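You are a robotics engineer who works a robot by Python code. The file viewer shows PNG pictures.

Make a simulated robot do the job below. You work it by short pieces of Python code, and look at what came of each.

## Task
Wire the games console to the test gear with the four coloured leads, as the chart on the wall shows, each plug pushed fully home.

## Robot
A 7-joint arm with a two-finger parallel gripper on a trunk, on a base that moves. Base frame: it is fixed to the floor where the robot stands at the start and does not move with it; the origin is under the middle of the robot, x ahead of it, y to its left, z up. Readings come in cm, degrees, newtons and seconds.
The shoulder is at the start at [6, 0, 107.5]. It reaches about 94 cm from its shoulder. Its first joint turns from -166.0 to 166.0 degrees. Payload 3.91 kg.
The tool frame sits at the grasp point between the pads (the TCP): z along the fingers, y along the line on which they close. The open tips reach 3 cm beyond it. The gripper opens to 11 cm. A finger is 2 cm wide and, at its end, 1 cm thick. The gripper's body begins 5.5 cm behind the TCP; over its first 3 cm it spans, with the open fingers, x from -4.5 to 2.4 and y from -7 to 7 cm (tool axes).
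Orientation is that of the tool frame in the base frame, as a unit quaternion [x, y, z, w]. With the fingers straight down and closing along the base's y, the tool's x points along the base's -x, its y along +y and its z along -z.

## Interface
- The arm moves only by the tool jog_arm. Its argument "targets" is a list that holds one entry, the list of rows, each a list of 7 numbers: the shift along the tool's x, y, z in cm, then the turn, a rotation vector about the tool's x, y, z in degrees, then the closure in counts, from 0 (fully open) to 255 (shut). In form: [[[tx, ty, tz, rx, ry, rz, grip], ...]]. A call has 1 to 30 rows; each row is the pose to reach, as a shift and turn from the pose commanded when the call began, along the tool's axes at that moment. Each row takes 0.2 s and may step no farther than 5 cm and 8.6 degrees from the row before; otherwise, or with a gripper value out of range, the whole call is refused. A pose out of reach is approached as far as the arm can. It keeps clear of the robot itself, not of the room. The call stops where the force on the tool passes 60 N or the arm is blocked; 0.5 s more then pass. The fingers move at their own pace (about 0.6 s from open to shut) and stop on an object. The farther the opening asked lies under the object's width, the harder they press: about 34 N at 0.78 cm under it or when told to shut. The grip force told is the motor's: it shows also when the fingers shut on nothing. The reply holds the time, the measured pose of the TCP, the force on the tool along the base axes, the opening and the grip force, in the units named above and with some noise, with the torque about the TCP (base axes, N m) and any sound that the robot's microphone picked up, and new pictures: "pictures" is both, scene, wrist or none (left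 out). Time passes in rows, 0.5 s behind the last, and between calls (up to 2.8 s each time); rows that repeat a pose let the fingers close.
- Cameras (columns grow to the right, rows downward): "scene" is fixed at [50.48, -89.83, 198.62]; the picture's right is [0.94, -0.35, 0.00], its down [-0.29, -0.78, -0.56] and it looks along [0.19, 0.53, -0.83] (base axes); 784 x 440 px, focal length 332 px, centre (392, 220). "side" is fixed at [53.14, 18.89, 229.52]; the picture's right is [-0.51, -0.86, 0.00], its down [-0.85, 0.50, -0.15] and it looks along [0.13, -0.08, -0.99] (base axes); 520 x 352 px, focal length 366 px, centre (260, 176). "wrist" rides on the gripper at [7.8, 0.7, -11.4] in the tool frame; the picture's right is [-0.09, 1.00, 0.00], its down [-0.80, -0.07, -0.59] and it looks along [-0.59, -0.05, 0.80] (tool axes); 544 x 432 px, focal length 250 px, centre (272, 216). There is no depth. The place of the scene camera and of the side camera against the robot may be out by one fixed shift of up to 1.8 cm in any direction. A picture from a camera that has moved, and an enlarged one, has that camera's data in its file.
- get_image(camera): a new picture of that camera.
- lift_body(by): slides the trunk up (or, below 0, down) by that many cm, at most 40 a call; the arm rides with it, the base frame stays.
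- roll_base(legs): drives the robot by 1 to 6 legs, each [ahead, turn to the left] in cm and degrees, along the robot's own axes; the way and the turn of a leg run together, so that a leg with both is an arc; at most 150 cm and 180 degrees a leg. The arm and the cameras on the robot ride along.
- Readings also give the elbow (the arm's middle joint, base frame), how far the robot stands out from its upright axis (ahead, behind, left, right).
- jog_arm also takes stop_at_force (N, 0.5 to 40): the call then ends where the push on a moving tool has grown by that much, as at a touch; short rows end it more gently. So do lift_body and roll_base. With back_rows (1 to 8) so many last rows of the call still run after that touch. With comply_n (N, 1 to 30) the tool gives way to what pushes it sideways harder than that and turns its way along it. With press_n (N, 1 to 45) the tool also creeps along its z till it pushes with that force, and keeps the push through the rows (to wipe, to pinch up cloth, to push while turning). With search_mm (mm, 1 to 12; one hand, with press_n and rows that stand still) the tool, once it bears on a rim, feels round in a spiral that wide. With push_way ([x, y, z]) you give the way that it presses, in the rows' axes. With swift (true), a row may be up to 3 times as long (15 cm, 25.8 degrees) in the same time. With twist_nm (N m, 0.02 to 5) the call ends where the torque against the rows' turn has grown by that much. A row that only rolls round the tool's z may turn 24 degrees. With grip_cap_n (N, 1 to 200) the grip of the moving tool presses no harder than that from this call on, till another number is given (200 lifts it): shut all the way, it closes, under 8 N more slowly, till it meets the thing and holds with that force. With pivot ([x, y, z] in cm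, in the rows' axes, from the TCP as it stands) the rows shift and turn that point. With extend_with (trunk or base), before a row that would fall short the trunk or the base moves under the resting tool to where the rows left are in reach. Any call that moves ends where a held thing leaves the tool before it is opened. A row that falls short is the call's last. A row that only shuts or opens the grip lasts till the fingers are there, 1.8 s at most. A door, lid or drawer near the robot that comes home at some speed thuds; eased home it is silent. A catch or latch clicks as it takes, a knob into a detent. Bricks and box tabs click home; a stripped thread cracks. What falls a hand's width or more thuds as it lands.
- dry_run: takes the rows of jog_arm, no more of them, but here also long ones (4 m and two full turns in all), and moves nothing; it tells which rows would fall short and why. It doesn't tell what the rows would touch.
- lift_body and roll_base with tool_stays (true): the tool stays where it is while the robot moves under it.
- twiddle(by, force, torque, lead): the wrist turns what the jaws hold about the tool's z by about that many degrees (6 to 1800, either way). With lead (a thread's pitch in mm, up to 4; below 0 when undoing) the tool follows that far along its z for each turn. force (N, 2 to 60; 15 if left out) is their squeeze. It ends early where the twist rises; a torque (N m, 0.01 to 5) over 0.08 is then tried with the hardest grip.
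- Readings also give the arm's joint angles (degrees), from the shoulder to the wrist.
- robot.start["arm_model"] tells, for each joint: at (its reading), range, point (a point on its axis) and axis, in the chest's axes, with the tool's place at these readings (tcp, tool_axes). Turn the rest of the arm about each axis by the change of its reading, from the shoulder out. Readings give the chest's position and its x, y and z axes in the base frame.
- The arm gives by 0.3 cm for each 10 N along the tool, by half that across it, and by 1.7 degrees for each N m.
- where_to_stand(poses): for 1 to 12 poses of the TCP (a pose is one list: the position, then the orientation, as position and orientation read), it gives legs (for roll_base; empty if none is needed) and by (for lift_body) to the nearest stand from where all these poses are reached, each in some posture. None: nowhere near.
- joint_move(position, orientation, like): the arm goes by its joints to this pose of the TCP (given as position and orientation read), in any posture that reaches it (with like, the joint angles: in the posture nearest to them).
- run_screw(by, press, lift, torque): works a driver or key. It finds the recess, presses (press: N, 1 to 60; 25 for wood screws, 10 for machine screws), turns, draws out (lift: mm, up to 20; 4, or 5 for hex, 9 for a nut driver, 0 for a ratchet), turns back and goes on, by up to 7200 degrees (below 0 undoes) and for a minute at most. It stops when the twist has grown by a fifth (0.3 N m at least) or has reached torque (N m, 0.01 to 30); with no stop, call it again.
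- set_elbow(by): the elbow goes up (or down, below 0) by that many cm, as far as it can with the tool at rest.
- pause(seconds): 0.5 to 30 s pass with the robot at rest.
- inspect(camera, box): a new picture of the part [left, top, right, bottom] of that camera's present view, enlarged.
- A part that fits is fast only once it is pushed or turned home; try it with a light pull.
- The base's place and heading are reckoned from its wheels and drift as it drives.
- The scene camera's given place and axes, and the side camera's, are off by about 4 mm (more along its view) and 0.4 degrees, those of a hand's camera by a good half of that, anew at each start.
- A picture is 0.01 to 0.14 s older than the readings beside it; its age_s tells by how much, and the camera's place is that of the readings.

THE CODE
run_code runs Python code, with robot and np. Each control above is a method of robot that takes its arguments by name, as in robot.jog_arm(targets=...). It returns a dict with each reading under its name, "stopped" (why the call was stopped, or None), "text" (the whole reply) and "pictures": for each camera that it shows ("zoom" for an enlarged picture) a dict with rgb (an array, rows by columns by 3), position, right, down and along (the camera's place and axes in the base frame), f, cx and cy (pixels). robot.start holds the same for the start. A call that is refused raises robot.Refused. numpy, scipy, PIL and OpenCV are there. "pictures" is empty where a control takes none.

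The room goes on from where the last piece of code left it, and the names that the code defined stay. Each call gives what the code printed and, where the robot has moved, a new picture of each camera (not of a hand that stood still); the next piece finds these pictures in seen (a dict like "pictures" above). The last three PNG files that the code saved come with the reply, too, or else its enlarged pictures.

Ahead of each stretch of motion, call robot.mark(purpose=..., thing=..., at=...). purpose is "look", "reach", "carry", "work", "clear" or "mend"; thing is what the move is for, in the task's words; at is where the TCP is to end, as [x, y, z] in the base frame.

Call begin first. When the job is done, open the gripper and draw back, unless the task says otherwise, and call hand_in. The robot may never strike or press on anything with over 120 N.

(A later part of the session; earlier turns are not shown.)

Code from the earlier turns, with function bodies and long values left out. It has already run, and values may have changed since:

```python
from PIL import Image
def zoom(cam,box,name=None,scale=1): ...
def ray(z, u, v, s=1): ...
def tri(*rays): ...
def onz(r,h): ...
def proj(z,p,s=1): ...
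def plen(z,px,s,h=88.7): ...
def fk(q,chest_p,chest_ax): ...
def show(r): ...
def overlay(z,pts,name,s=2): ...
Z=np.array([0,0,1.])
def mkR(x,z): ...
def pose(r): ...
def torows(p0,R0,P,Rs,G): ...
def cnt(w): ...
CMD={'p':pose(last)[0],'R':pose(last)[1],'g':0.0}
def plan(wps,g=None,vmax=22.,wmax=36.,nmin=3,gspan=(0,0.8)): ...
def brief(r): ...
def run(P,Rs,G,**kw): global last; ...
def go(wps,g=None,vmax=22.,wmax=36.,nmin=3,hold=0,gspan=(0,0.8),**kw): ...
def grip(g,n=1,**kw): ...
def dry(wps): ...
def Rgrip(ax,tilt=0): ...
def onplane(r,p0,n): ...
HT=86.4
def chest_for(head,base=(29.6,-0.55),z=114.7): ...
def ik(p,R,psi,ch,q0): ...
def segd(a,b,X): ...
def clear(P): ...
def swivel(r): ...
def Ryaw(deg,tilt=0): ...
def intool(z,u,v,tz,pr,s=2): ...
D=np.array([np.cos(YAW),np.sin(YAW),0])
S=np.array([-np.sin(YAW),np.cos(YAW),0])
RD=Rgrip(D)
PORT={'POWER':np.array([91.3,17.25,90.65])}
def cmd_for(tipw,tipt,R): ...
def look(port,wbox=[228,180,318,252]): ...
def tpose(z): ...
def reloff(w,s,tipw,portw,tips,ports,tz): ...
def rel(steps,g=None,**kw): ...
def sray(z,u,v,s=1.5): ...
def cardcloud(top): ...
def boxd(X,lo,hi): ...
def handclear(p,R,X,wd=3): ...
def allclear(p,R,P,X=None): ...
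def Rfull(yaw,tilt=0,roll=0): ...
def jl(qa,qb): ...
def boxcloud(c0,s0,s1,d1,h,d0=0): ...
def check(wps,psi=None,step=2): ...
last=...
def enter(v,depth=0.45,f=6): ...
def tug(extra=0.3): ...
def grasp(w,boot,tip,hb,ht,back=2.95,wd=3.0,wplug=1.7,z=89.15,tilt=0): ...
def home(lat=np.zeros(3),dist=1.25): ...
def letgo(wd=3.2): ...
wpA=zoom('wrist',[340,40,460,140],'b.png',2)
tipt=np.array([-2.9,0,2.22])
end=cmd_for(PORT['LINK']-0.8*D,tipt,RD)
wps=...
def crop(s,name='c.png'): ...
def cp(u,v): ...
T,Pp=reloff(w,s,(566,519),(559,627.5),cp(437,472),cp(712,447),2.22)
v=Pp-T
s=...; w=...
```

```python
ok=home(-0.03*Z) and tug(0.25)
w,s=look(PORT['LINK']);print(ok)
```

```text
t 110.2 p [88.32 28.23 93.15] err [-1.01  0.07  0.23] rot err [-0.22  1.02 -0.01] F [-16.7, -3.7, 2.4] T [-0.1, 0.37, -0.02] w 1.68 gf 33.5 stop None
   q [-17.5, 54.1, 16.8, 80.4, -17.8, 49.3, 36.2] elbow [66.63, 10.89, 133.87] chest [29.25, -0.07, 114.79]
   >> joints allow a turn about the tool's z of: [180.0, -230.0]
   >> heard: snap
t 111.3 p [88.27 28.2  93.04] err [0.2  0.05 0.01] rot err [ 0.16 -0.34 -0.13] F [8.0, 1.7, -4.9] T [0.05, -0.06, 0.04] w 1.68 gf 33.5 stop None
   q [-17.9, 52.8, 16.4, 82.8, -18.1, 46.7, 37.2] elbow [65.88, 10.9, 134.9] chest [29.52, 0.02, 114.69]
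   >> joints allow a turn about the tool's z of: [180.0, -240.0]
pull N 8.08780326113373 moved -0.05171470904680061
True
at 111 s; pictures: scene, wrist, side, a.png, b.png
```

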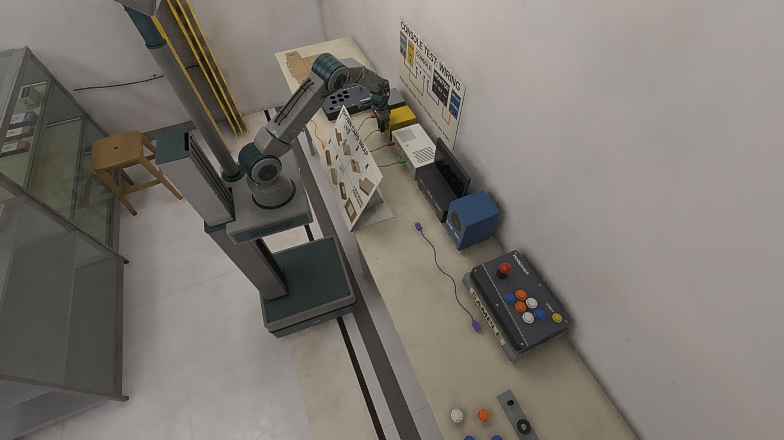

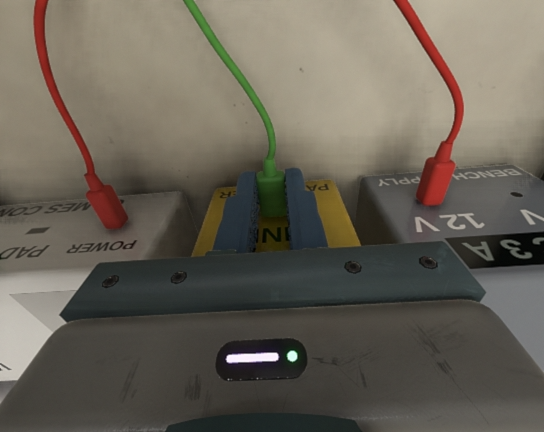

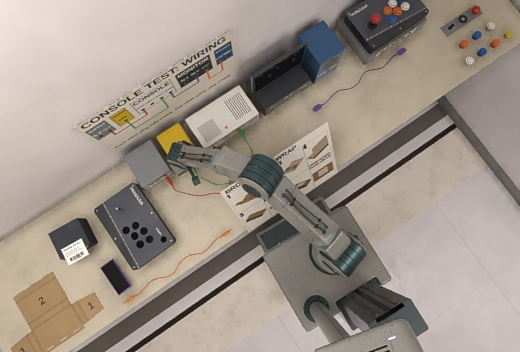

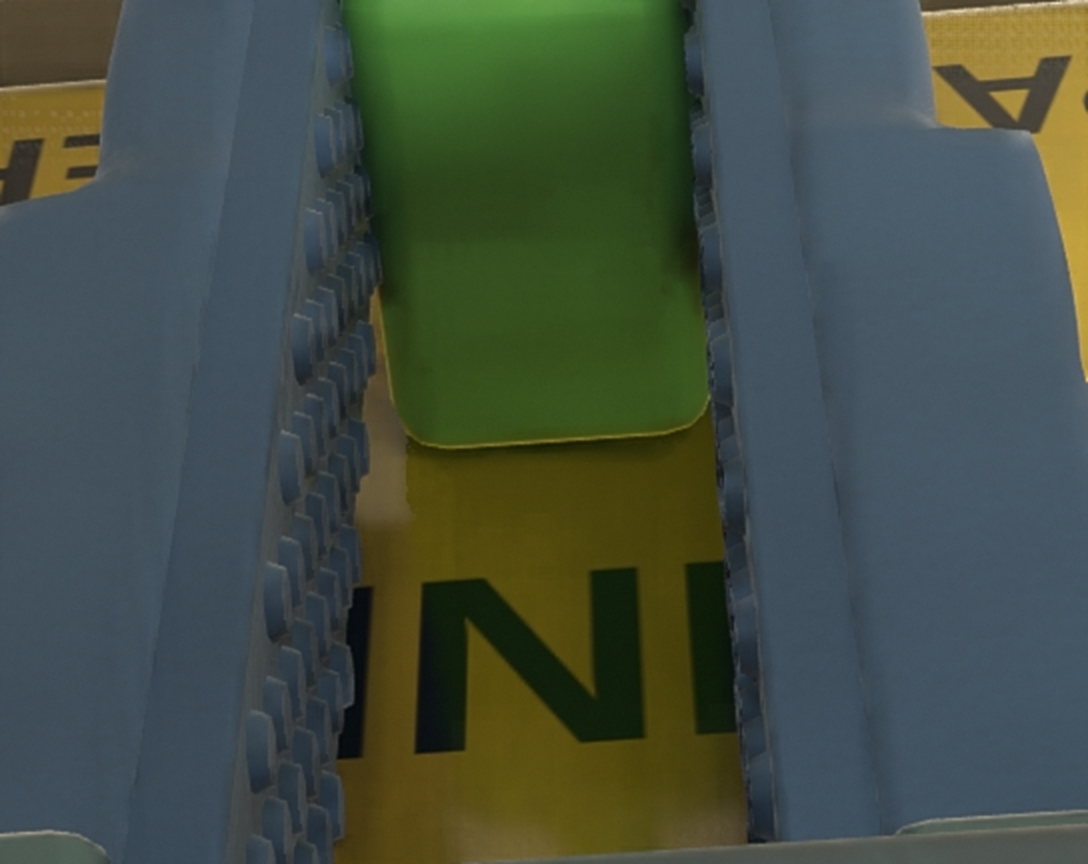

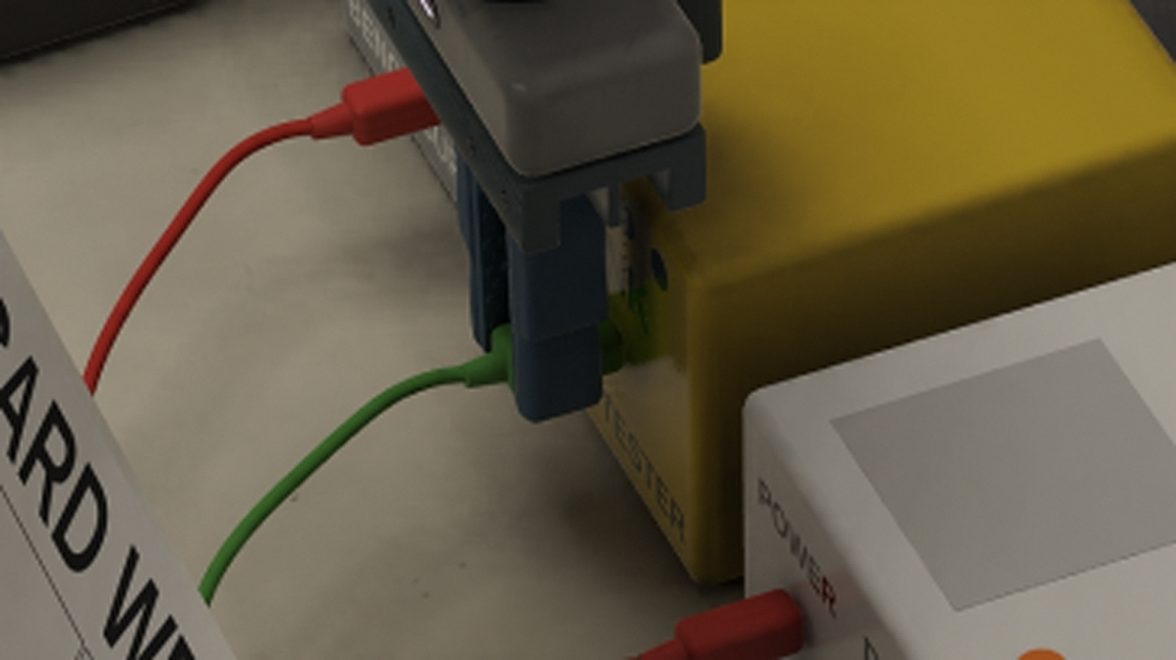

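```python
def tug(efree=0.0):
    p_in=pose(last)[0]; e=p_in-CMD['p']; d=D*(e@D-efree-0.2)+0.3*(e-D*(e@D))
    r=rel([d*0.35,d*0.7,d*0.9,d]); f=np.array(r['wrist_force'])@D
    for k in range(3):
        if f<1.8 and (pose(r)[0]-p_in)@D>-0.12:
            r=rel([-D*min(0.14,0.03*(3.5-f))]); f=np.array(r['wrist_force'])@D
    mv=(pose(r)[0]-p_in)@D
    print('pull N',f,'moved',mv); return f>1.5 and mv>-0.15
def letgo(wd=3.2):
    f=np.array(last['wrist_force'])@D; p=CMD['p']+min(0.3,0.035*f)*D
    return run([p]*2,[CMD['R']]*2,[255,cnt(wd)])
bP=onz(ray(wpA,472,784,2),HT+0.55);tP=onz(ray(wpA,548,79,2),HT+0.55)
axP=(tP-bP)/np.linalg.norm(tP-bP);yP=np.degrees(np.arctan2(axP[1],axP[0]));print(bP,tP,yP)
gP=tP-axP*2.9;Rg=Rgrip(axP)
wps=[(CMD['p']+Z*4.5+0.2*D,RD),([86.5,21,100.5],Ryaw(12)),([86,-2,101.5],Ryaw(55)),([85.3,-22,98],Rg),([gP[0],gP[1],93.3],Rg)]
check([([gP[0],gP[1],89.1],Rg)],psi=20,step=100)
if min(check(wps,psi=5),check(wps,psi=25))>2:
    robot.mark(purpose='clear',thing='green lead, plug in tester LINK',at=[86.5,21,100.5])
    letgo(3.6)
    robot.mark(purpose='reach',thing='purple lead, first plug',at=[gP[0],gP[1],89.15])
    r=go(wps,vmax=22);print(swivel(r))
    w=zoom('wrist',[210,110,335,210]);overlay(w,{'b':bP,'t':tP},'a.png')
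    z=zoom('side',[150,115,270,215],'c.png',2)
```

```text
[ 84.98 -29.55  86.95] [ 84.67 -24.67  86.95] 93.64309762189524
15 rows {'card fore': (4.4, 14), 'gear fing': (1.5, 0), 'gear body': (1.9, 0), 'gear flange': (4.0, 0), 'gear wrist': (5.2, 14)}
  q range [ -12.   53.   25.   85.  -31.   41. -100.] [ 46.  54.  25.  92. -28.  48.  42.]
20 rows {'card cam': (3.7, 4), 'gear fing': (1.4, 0), 'gear body': (2.0, 0), 'gear flange': (4.9, 0)}
  q range [ -24.   32.    6.   84.   -8.   41. -117.] [ 34.  50.   9. 105.  -7.  50.  30.]
20 rows {'card cam': (3.7, 4), 'gear fing': (1.4, 0), 'gear body': (2.0, 0), 'gear flange': (4.9, 0)}
  q range [ -9.  39.  31.  84. -35.  47. -97.] [ 51.  54.  42. 105. -31.  55.  47.]
t 113.1 p [88.36 28.18 92.96] err [ 0.    0.01 -0.07] rot err [-0.08 -0.01 -0.13] F [-0.3, 0.2, 0.3] T [0.0, 0.0, 0.02] w 3.57 gf 0.0 stop None
   q [-17.8, 53.3, 16.4, 82.0, -18.0, 47.5, 36.8] elbow [66.45, 11.2, 134.61] chest [29.29, -0.05, 114.7]
   >> joints allow a turn about the tool's z of: [180.0, -230.0]
t 118.2 p [ 84.99 -27.64  93.24] err [ 0.13 -0.08 -0.06] rot err [0.16 0.01 0.17] F [-0.5, 0.5, -0.7] T [0.01, -0.02, 0.01] w 3.57 gf 0.0 stop None
   q [52.3, 52.6, 35.0, 91.8, -38.0, 47.8, -95.4] elbow [56.78, -24.22, 135.21] chest [29.78, -0.53, 114.72]
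   >> joints allow a turn about the tool's z of: [340.0, -90.0]
(np.float64(27.17675698319417), [27.2, 10.7, 14.3])
at 118 s; pictures: scene, wrist, side, a.png, c.png
```

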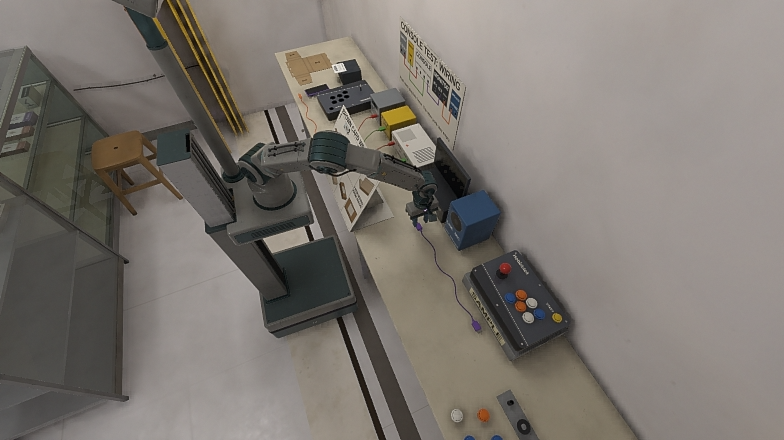

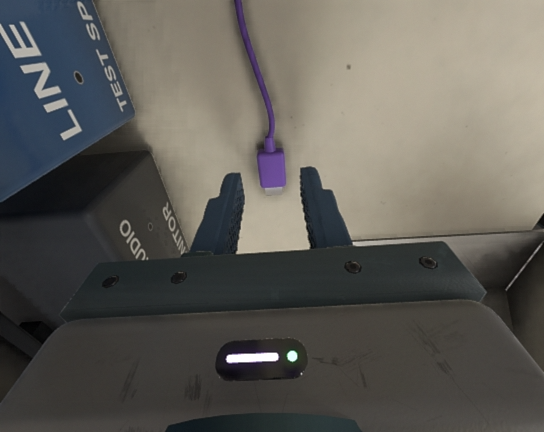

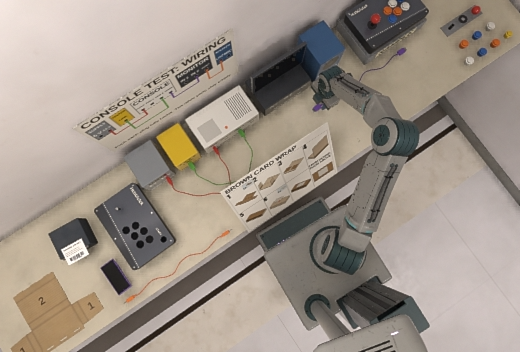

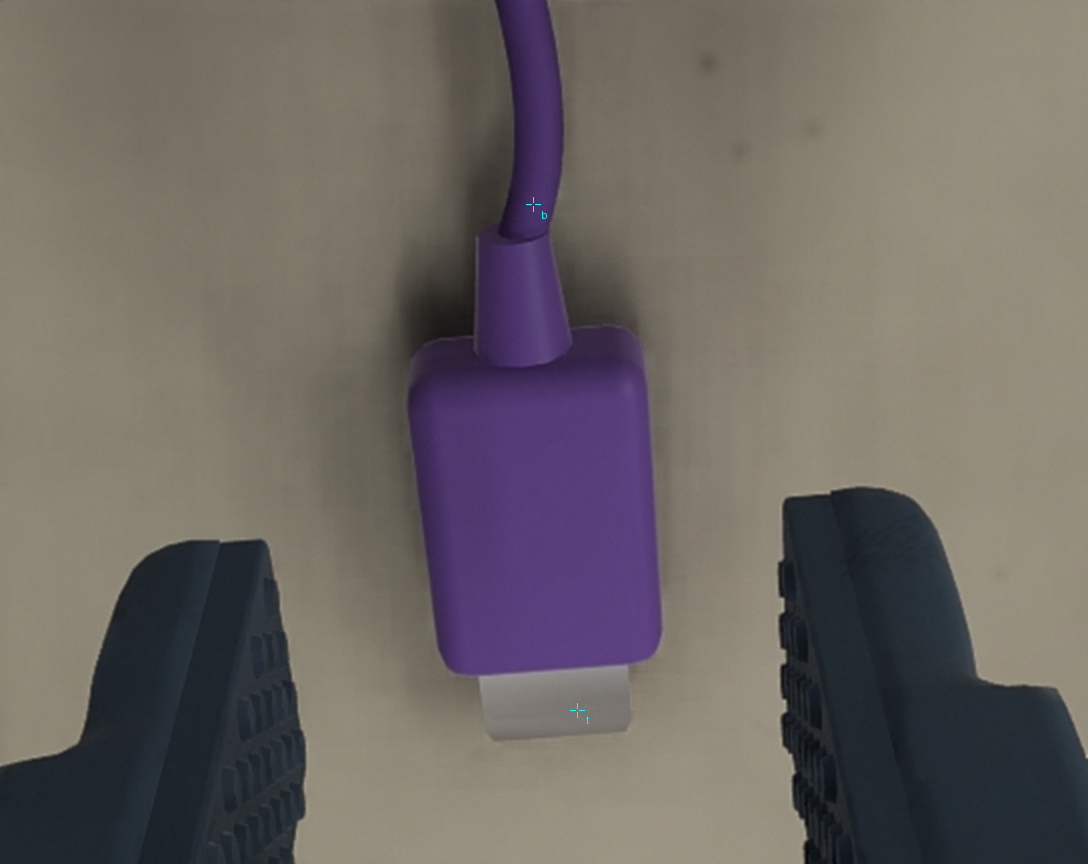

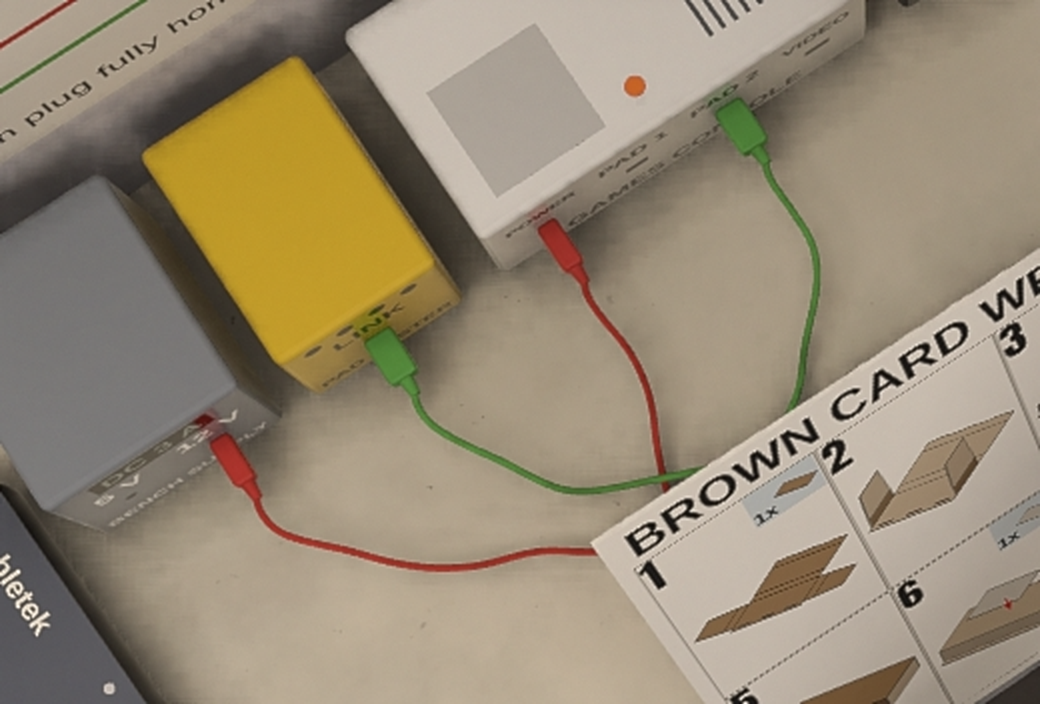

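```python
wsp2=zoom('wrist',[20,40,220,260])
grasp(w,(514,234),(560,736),0.55,0.7,wd=3.2,wplug=2.05)
wp1=zoom('wrist',[225,150,315,235],'d.png',2)
end=cmd_for(PORT['VIDEO']-0.8*D,tipt,RD)
wps=[([85.5,-25,93.5],Ryaw(88)),([87.5,-12,96.5],Ryaw(45)),(end[0]-0.5*D+1.2*Z-0.5*S,RD),end]
if 1.85<last['gripper_width']<2.2 and min(check(wps,psi=10),check(wps,psi=28))>2:
    robot.mark(purpose='carry',thing='purple lead, plug for console VIDEO',at=list(end[0]))
    r=go(wps,vmax=14);print(swivel(r))
    w,s=look(PORT['VIDEO']);crop(s)
```

```text
boot [ 85.15 -29.31  86.95] tip [ 84.85 -24.48  86.95] len 4.838911434150576 yaw 93.53424941878936
t 119.6 p [ 84.89 -27.24  89.22] err [-0.03  0.13  0.07] rot err [0.24 0.09 0.11] F [-0.3, 0.0, -0.3] T [0.02, -0.02, 0.03] w 3.3 gf 0.0 stop None
   q [50.5, 56.4, 32.5, 91.5, -39.9, 44.2, -93.9] elbow [57.96, -24.79, 132.64] chest [29.82, -0.55, 114.72]
   >> joints allow a turn about the tool's z of: [340.0, -90.0]
t 120.8 p [ 84.99 -27.41  89.1 ] err [ 0.07 -0.04 -0.05] rot err [0.08 0.08 0.11] F [0.9, -0.7, 0.3] T [-0.01, 0.03, -0.02] w 1.98 gf 33.9 stop None
   q [50.4, 56.3, 32.4, 91.6, -40.0, 44.1, -93.7] elbow [58.0, -24.4, 132.77] chest [29.8, -0.54, 114.72]
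   >> mean force: [0.04, -0.04, 0.17]
   >> joints allow a turn about the tool's z of: [340.0, -90.0]
16 rows {'card cam': (4.8, 10), 'card fore': (4.5, 0), 'gear fing': (2.7, 15), 'gear body': (2.9, 0), 'gear flange': (5.7, 15), 'gear wrist': (5.8, 0)}
  q range [  11.   40.   13.   93.  -17.   37. -109.] [ 38.  50.  15. 102. -15.  41.  10.]
16 rows {'card cam': (4.8, 10), 'card fore': (4.9, 0), 'gear fing': (2.7, 15), 'gear body': (2.9, 0), 'gear flange': (5.7, 15), 'gear wrist': (5.8, 0)}
  q range [ 27.  46.  35.  93. -43.  44. -91.] [ 52.  55.  40. 102. -39.  48.  29.]
t 124.6 p [88.67 -0.8  93.  ] err [ 0.1  -0.01 -0.04] rot err [ 0.27 -0.23  0.1 ] F [0.1, 1.1, -1.1] T [-0.02, 0.0, 0.01] w 1.98 gf 33.8 stop None
   q [10.4, 44.5, 13.7, 99.7, -16.0, 37.4, 8.7] elbow [64.13, -4.54, 138.8] chest [29.82, -0.52, 114.75]
   >> joints allow a turn about the tool's z of: [220.0, -220.0]
(np.float64(9.81221445139345), [24.9, 12.4, 16.4])
at 125 s; pictures: scene, wrist, side, a.png, b.png, c.png
```

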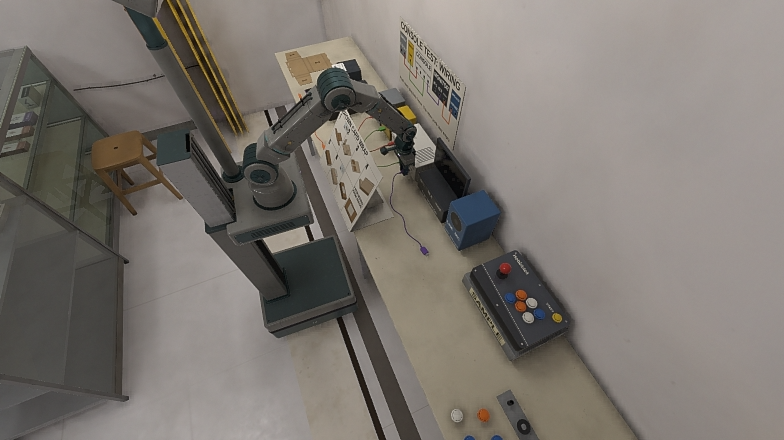

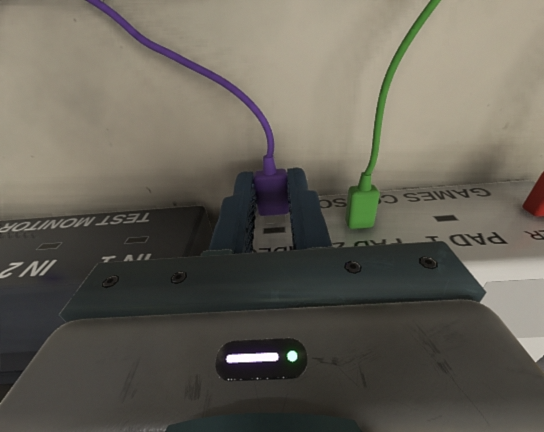

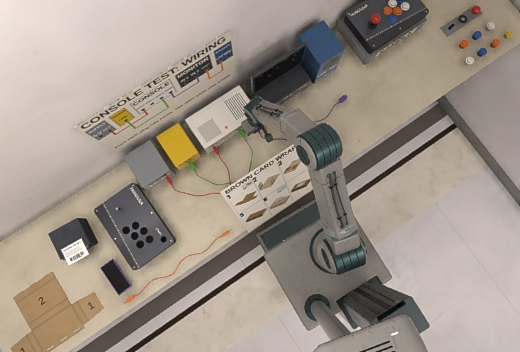

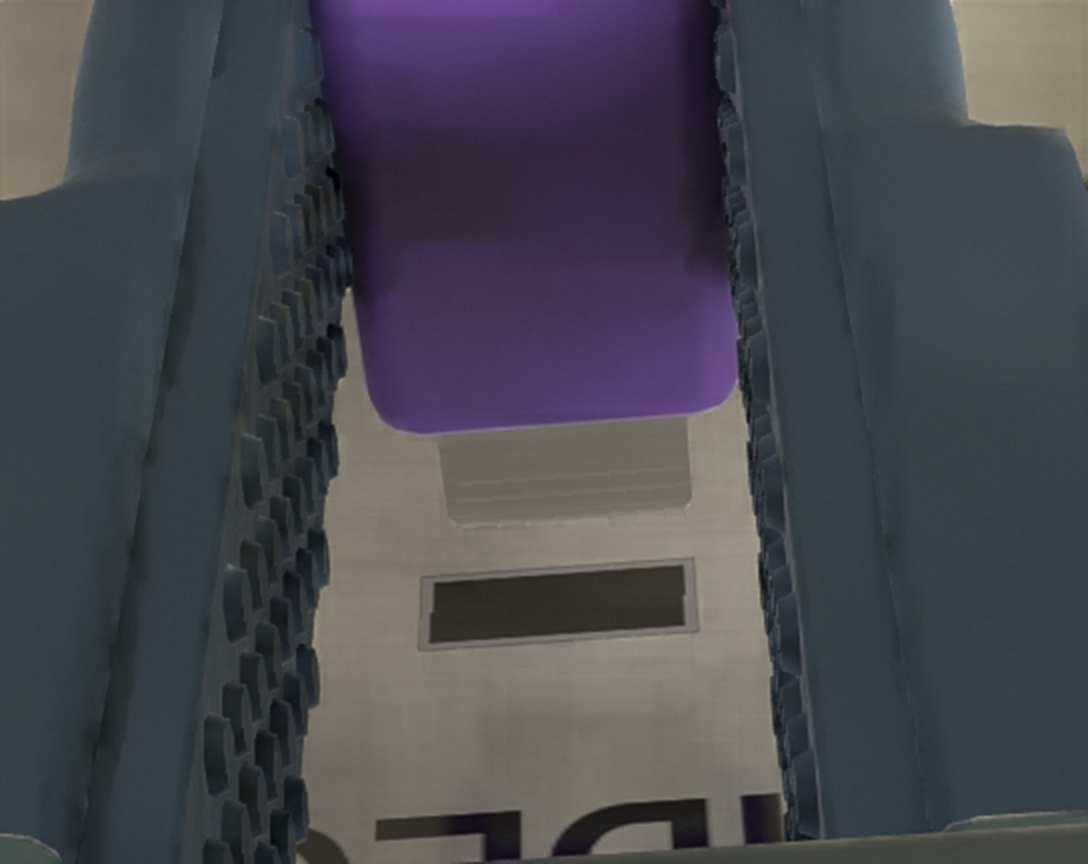

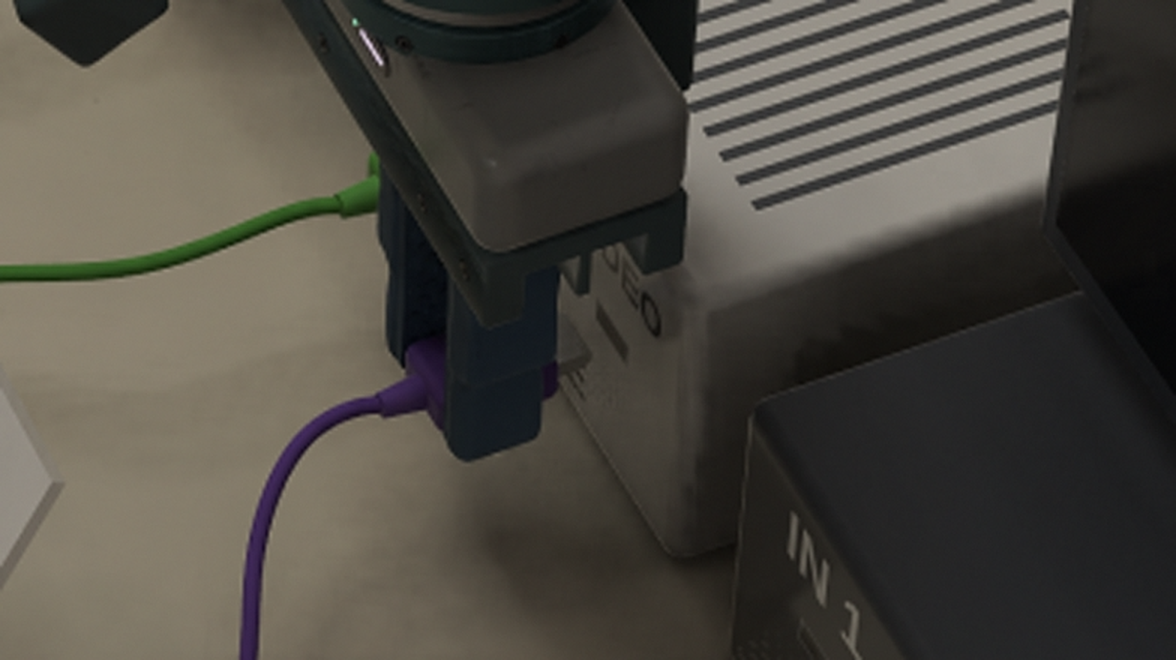

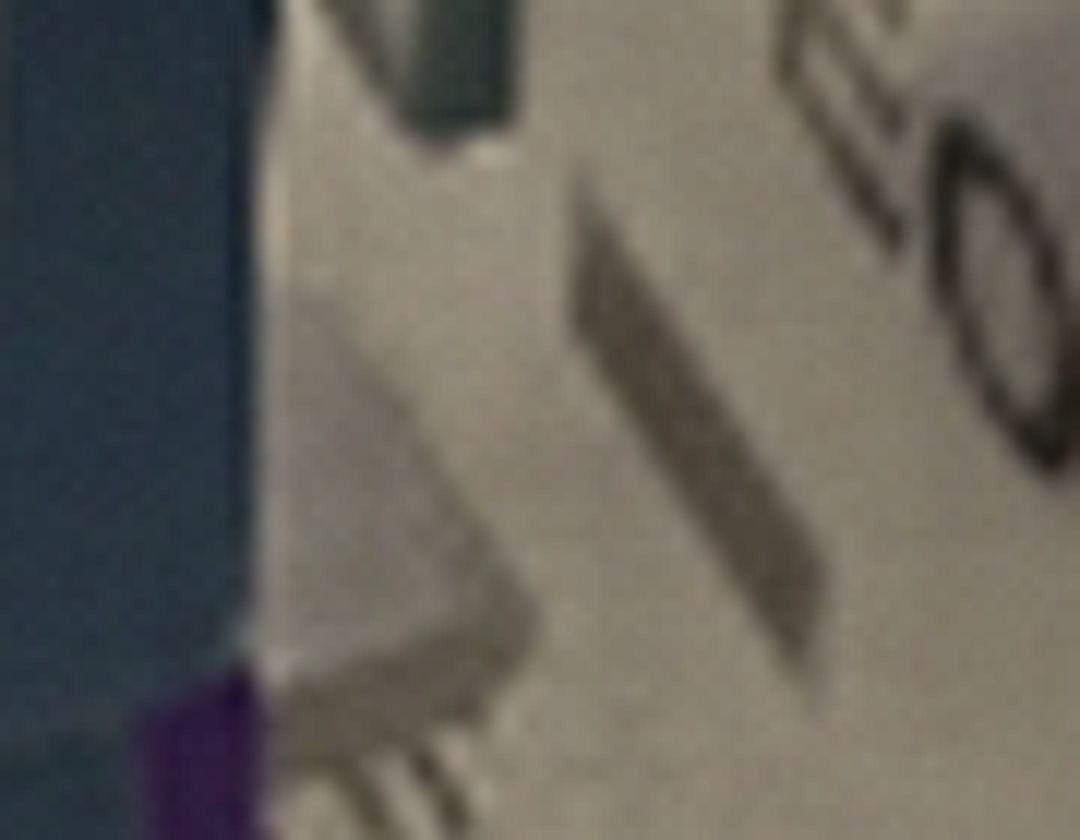

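```python
wm=zoom('wrist',[0,170,220,300])
T,Pp=reloff(w,s,(571,506),(558,604),cp(438,478),cp(696,440),2.2)
v=Pp-T; efree=(tpose(w)[0]-CMD['p'])@D*0.5+(pose(last)[0]-CMD['p'])@D*0.5
if abs(v@Z)<0.3:
    robot.mark(purpose='work',thing='purple lead, plug into console VIDEO',at=list(CMD['p']+v+D*0.95))
    r=enter(v)
    w,s=look(PORT['VIDEO'])
Image.fromarray(wm['rgb']).resize((1088,864),Image.LANCZOS).point(lambda v:min(255,int(v*1.6))).save('c.png')
```

```text
tip [91.38 -0.6  90.96] tool [-2.78  0.02  2.2 ] port [92.12 -0.7  90.94] res [0.01 0.01] offset D,S,Z [ 0.74 -0.14 -0.02] scene shift [-0.6  -1.1  -1.15]
t 126.7 p [89.65 -0.83 93.04] err [-0.11  0.03  0.02] rot err [-0.2   0.22 -0.01] F [-3.4, -1.1, -0.5] T [0.01, 0.13, -0.04] w 1.98 gf 35.0 stop None
   q [9.9, 45.7, 13.4, 97.0, -16.1, 39.5, 8.6] elbow [64.97, -4.1, 138.32] chest [29.78, -0.53, 114.74]
   >> joints allow a turn about the tool's z of: [220.0, -210.0]
at 127 s; pictures: scene, wrist, side, a.png, b.png, c.png
```

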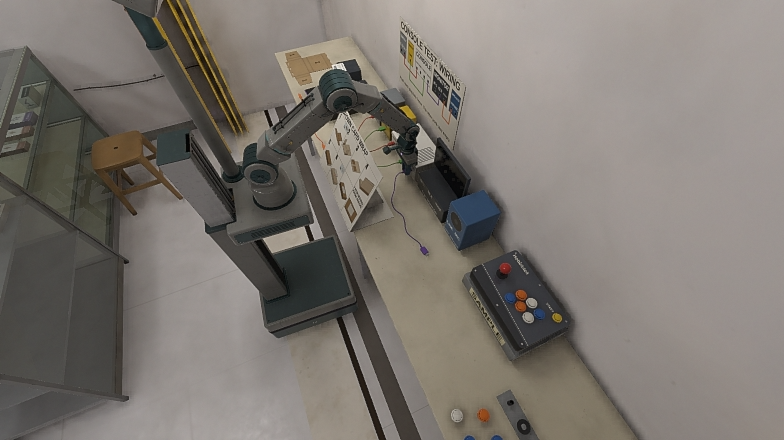

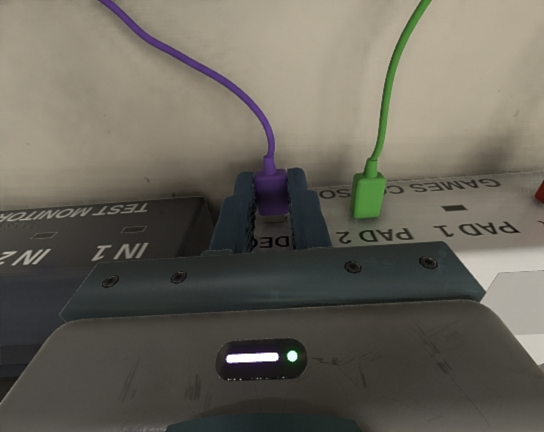

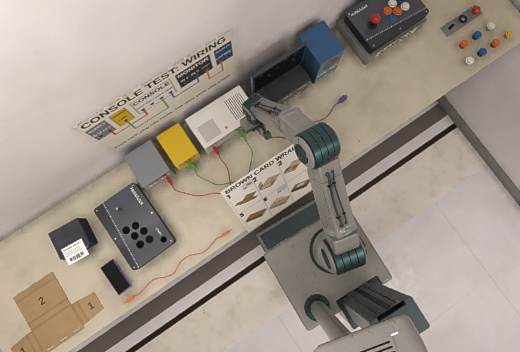

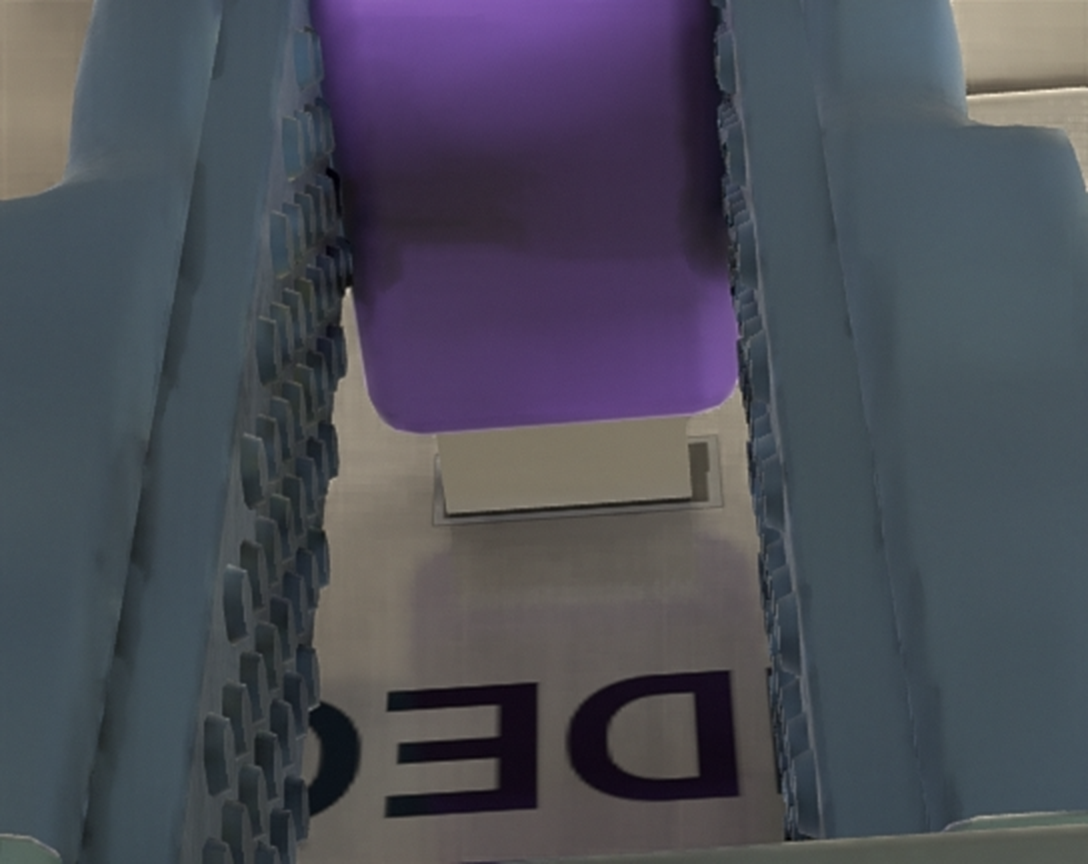

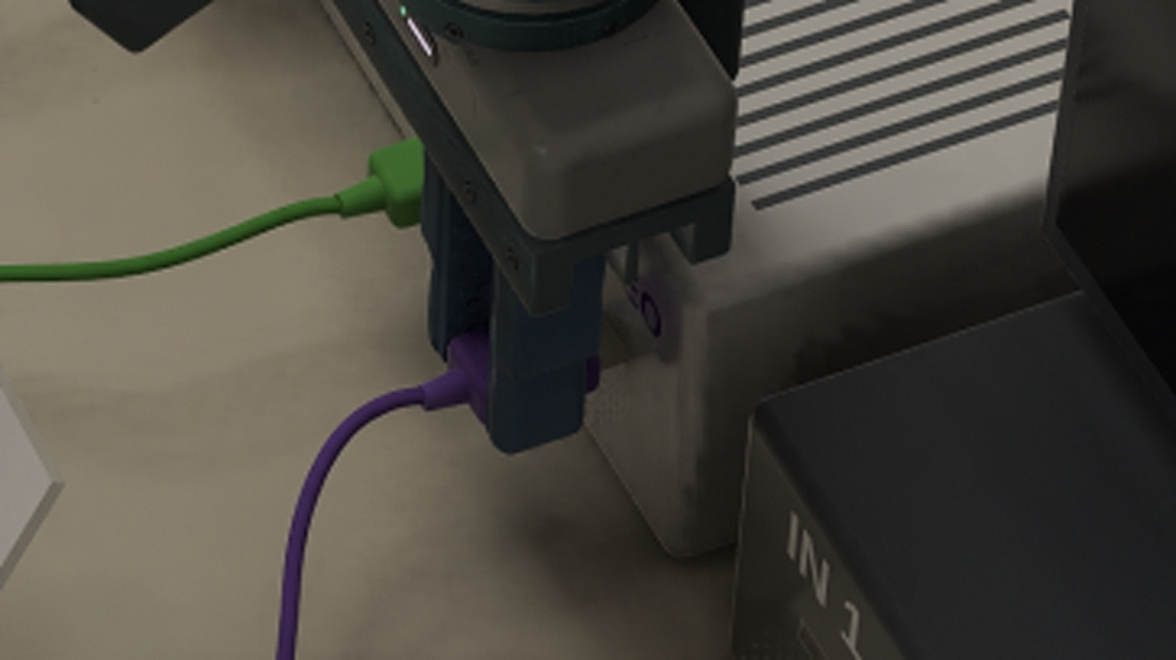

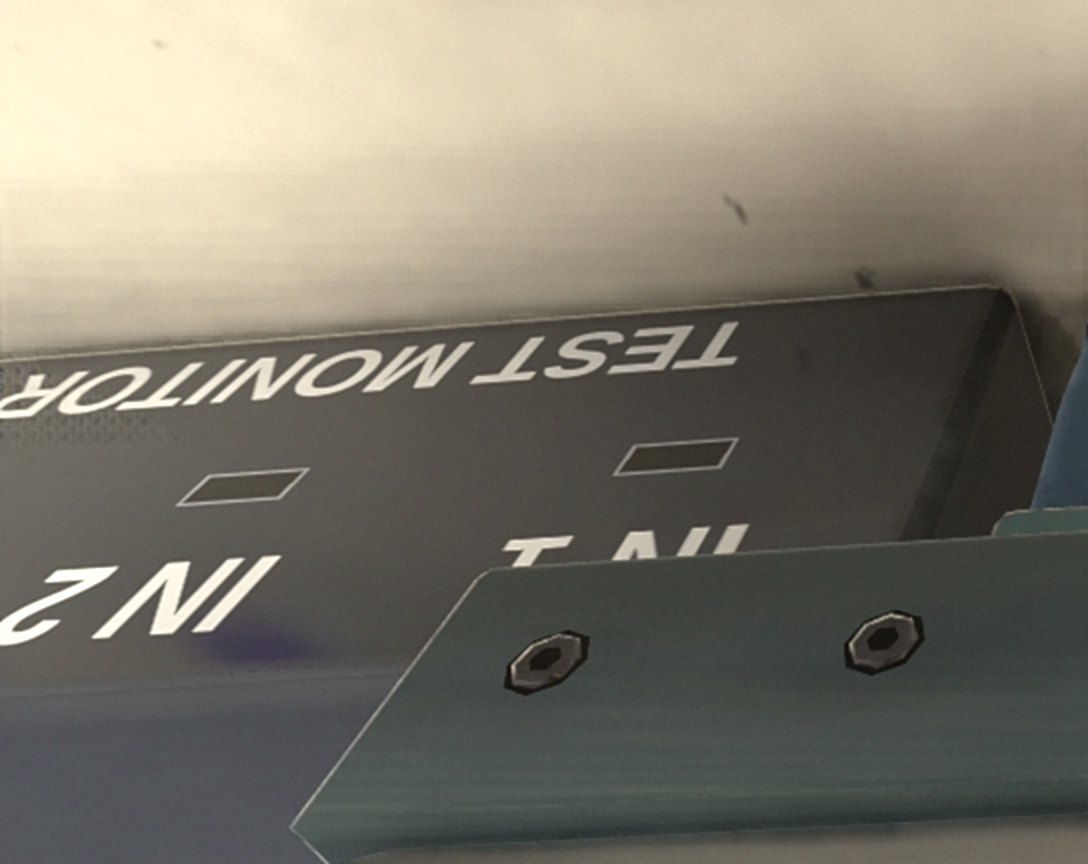

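```python
PORT['VIDEO']=Pp
print('IN2',onz(ray(wm,243,486,2),90.9),onplane(ray(wm,243,486,2),Pp,D))
ok=home(0.04*S,1.3) and tug(efree)
w,s=look(PORT['VIDEO']);print(ok)
zB=zoom('scene',[385,215,465,270],'c.png',1.5)
```

```text
IN2 [ 93.16 -17.47  90.9 ] [ 93.13 -17.44  90.93]
t 129.1 p [90.37 -0.75 93.06] err [-0.68 -0.01  0.04] rot err [-0.11  0.91 -0.13] F [-12.9, -2.9, -1.3] T [-0.05, 0.32, -0.02] w 1.98 gf 34.1 stop None
   q [10.1, 47.4, 13.7, 93.7, -15.6, 41.9, 7.9] elbow [65.54, -4.33, 137.66] chest [29.26, -0.19, 114.62]
   >> joints allow a turn about the tool's z of: [220.0, -210.0]
   >> heard: snap
t 130.1 p [90.32 -0.77 93.02] err [ 0.21  0.02 -0.01] rot err [ 0.04 -0.    0.1 ] F [3.6, 1.3, -1.4] T [0.05, -0.06, 0.0] w 1.98 gf 33.7 stop None
   q [9.9, 46.2, 13.5, 95.9, -15.8, 39.6, 8.3] elbow [65.13, -4.19, 138.01] chest [29.72, -0.48, 114.7]
   >> joints allow a turn about the tool's z of: [220.0, -210.0]
pull N 3.6717064190262514 moved -0.051112934252121794
True
at 130 s; pictures: scene, wrist, side, a.png, b.png, c.png
```

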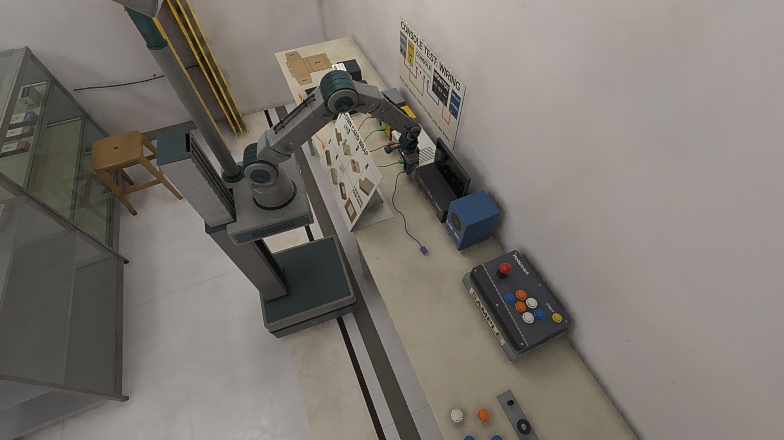

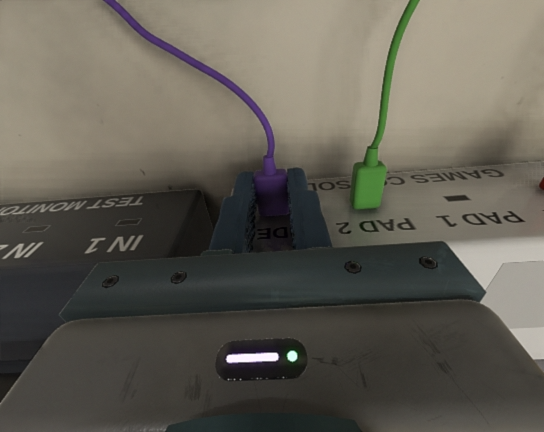

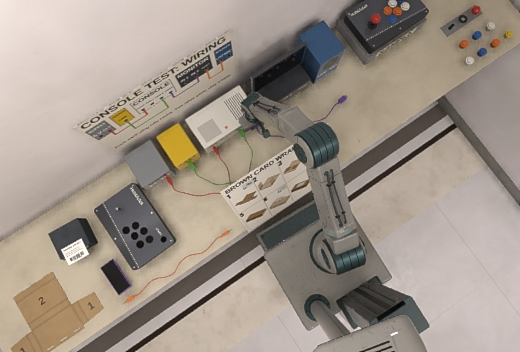

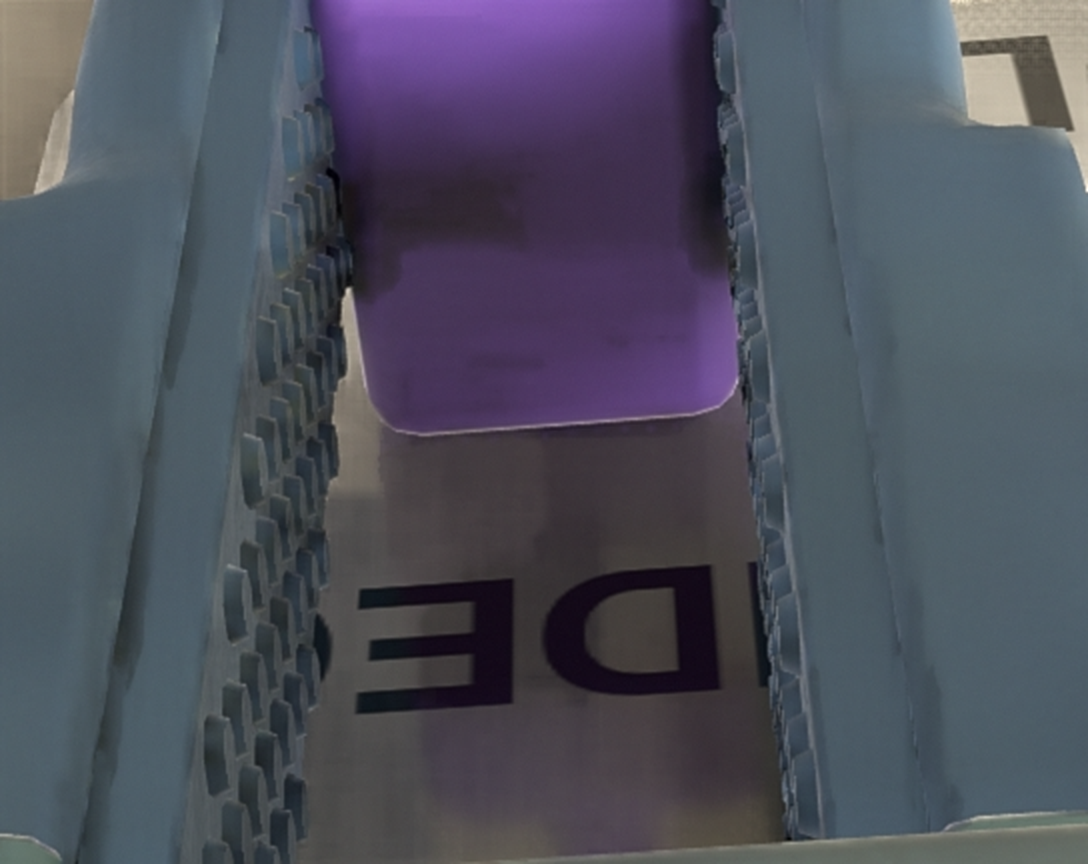

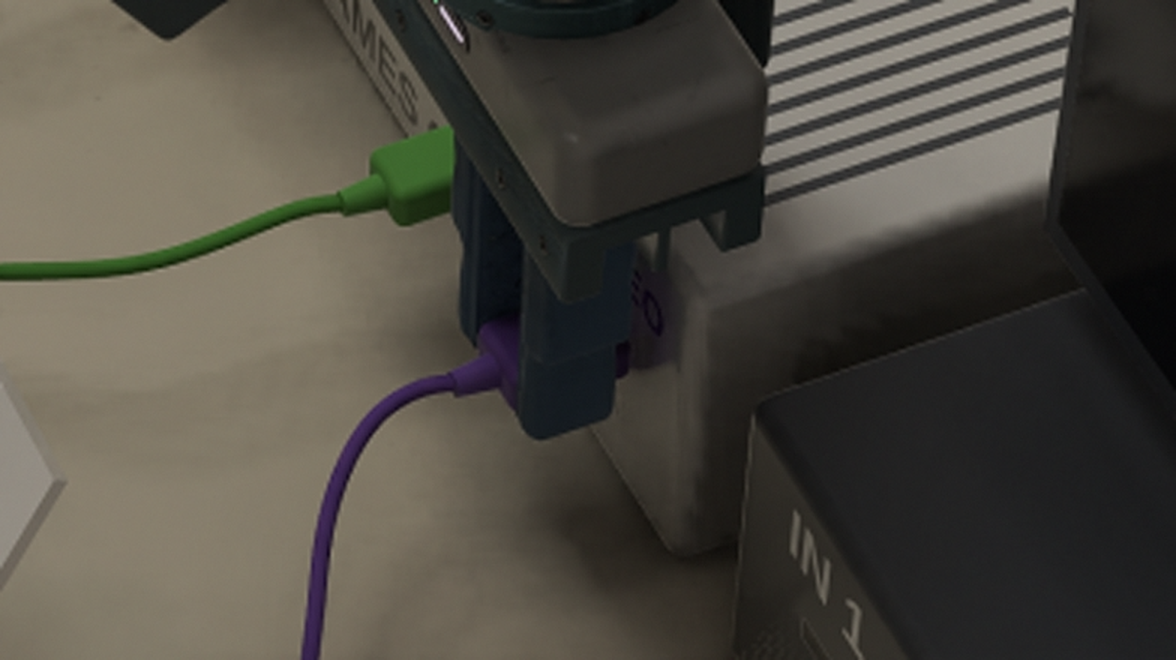

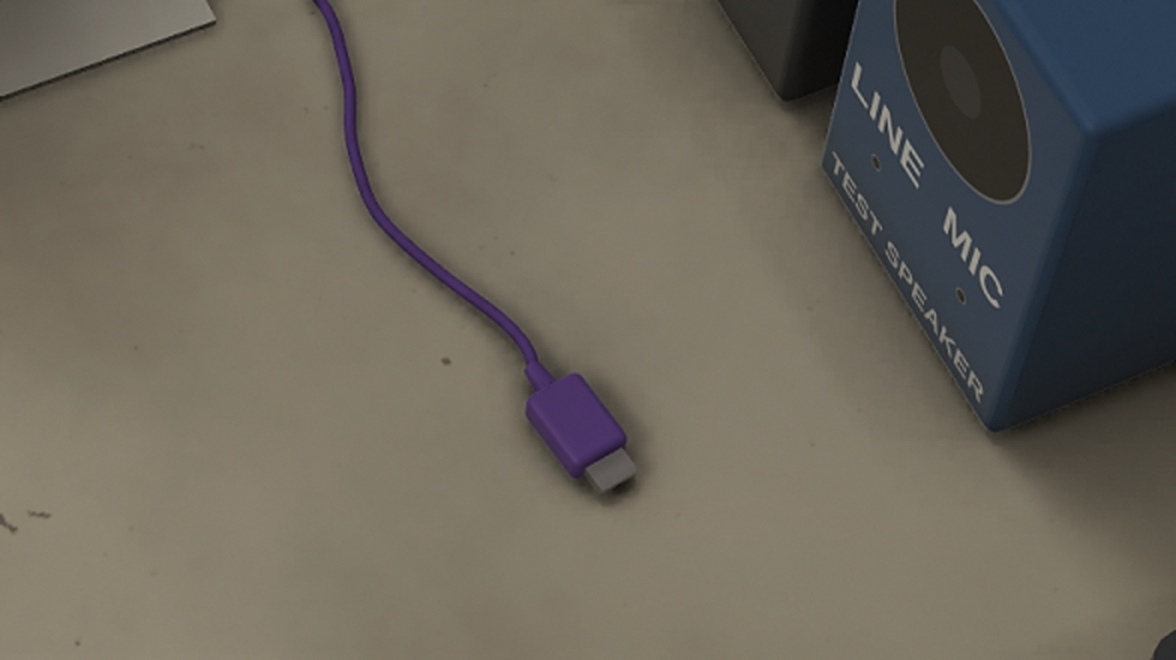

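```python
PORT['IN2']=np.array([93.15,-17.45,90.9])
bP=onz(sray(zB,534,367),HT+0.55);tP=onz(sray(zB,620,482),HT+0.55)
axP=(tP-bP)/np.linalg.norm(tP-bP);yP=np.degrees(np.arctan2(axP[1],axP[0]));print(bP,tP,yP)
gP=tP-axP*3.0+[-0.1,0,0];Rg=Rgrip(axP)
wps=[(CMD['p']+Z*4.5+0.1*D,RD),([87.5,-8,99.5],Ryaw(-15)),([85,-28,98],Ryaw(-65)),([gP[0],gP[1],93.3],Rg)]
if min(check(wps,psi=-4),check(wps,psi=15))>2:
    robot.mark(purpose='clear',thing='purple lead, plug in console VIDEO',at=[87.5,-8,99.5])
    letgo(3.6)
    robot.mark(purpose='reach',thing='purple lead, second plug',at=[gP[0],gP[1],89.15])
    r=go(wps,vmax=20);print(swivel(r))
    w=zoom('wrist',[210,110,335,210]);overlay(w,{'b':bP,'t':tP},'a.png')
```

```text
[ 82.29 -35.29  86.95] [ 83.2  -40.04  86.95] -79.19048413354056
15 rows {'card cam': (3.8, 4), 'gear fing': (1.1, 0), 'gear body': (4.3, 12)}
  q range [-4. 36. -7. 85.  6. 39. -9.] [ 35.  50.  -5. 101.   6.  46.  37.]
15 rows {'card cam': (3.8, 4), 'gear fing': (1.1, 0), 'gear body': (4.3, 12)}
  q range [ 15.  38.  19.  85. -23.  41.  14.] [ 51.  52.  24. 101. -21.  47.  55.]
t 130.8 p [90.36 -0.76 93.01] err [ 0.12  0.02 -0.02] rot err [0.15 0.   0.1 ] F [-0.8, -0.2, 1.1] T [0.02, 0.01, 0.0] w 3.57 gf 0.0 stop None
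   q [9.9, 46.3, 13.5, 95.8, -15.8, 39.6, 8.3] elbow [65.13, -4.19, 138.01] chest [29.68, -0.49, 114.71]
   >> joints allow a turn about the tool's z of: [220.0, -210.0]
t 134.5 p [ 82.45 -37.    93.13] err [-0.08  0.09 -0.17] rot err [ 0.25 -0.06  0.39] F [0.7, 0.5, 0.0] T [0.01, 0.02, 0.01] w 3.57 gf 0.1 stop None
   q [34.9, 50.7, -5.0, 83.8, 5.5, 45.5, 37.1] elbow [61.33, -18.66, 135.38] chest [29.69, -0.52, 114.73]
   >> joints allow a turn about the tool's z of: [170.0, -250.0]
(np.float64(-3.8699871325226187), [24.9, 14.1, 19.8])
at 135 s; pictures: scene, wrist, side, a.png
```

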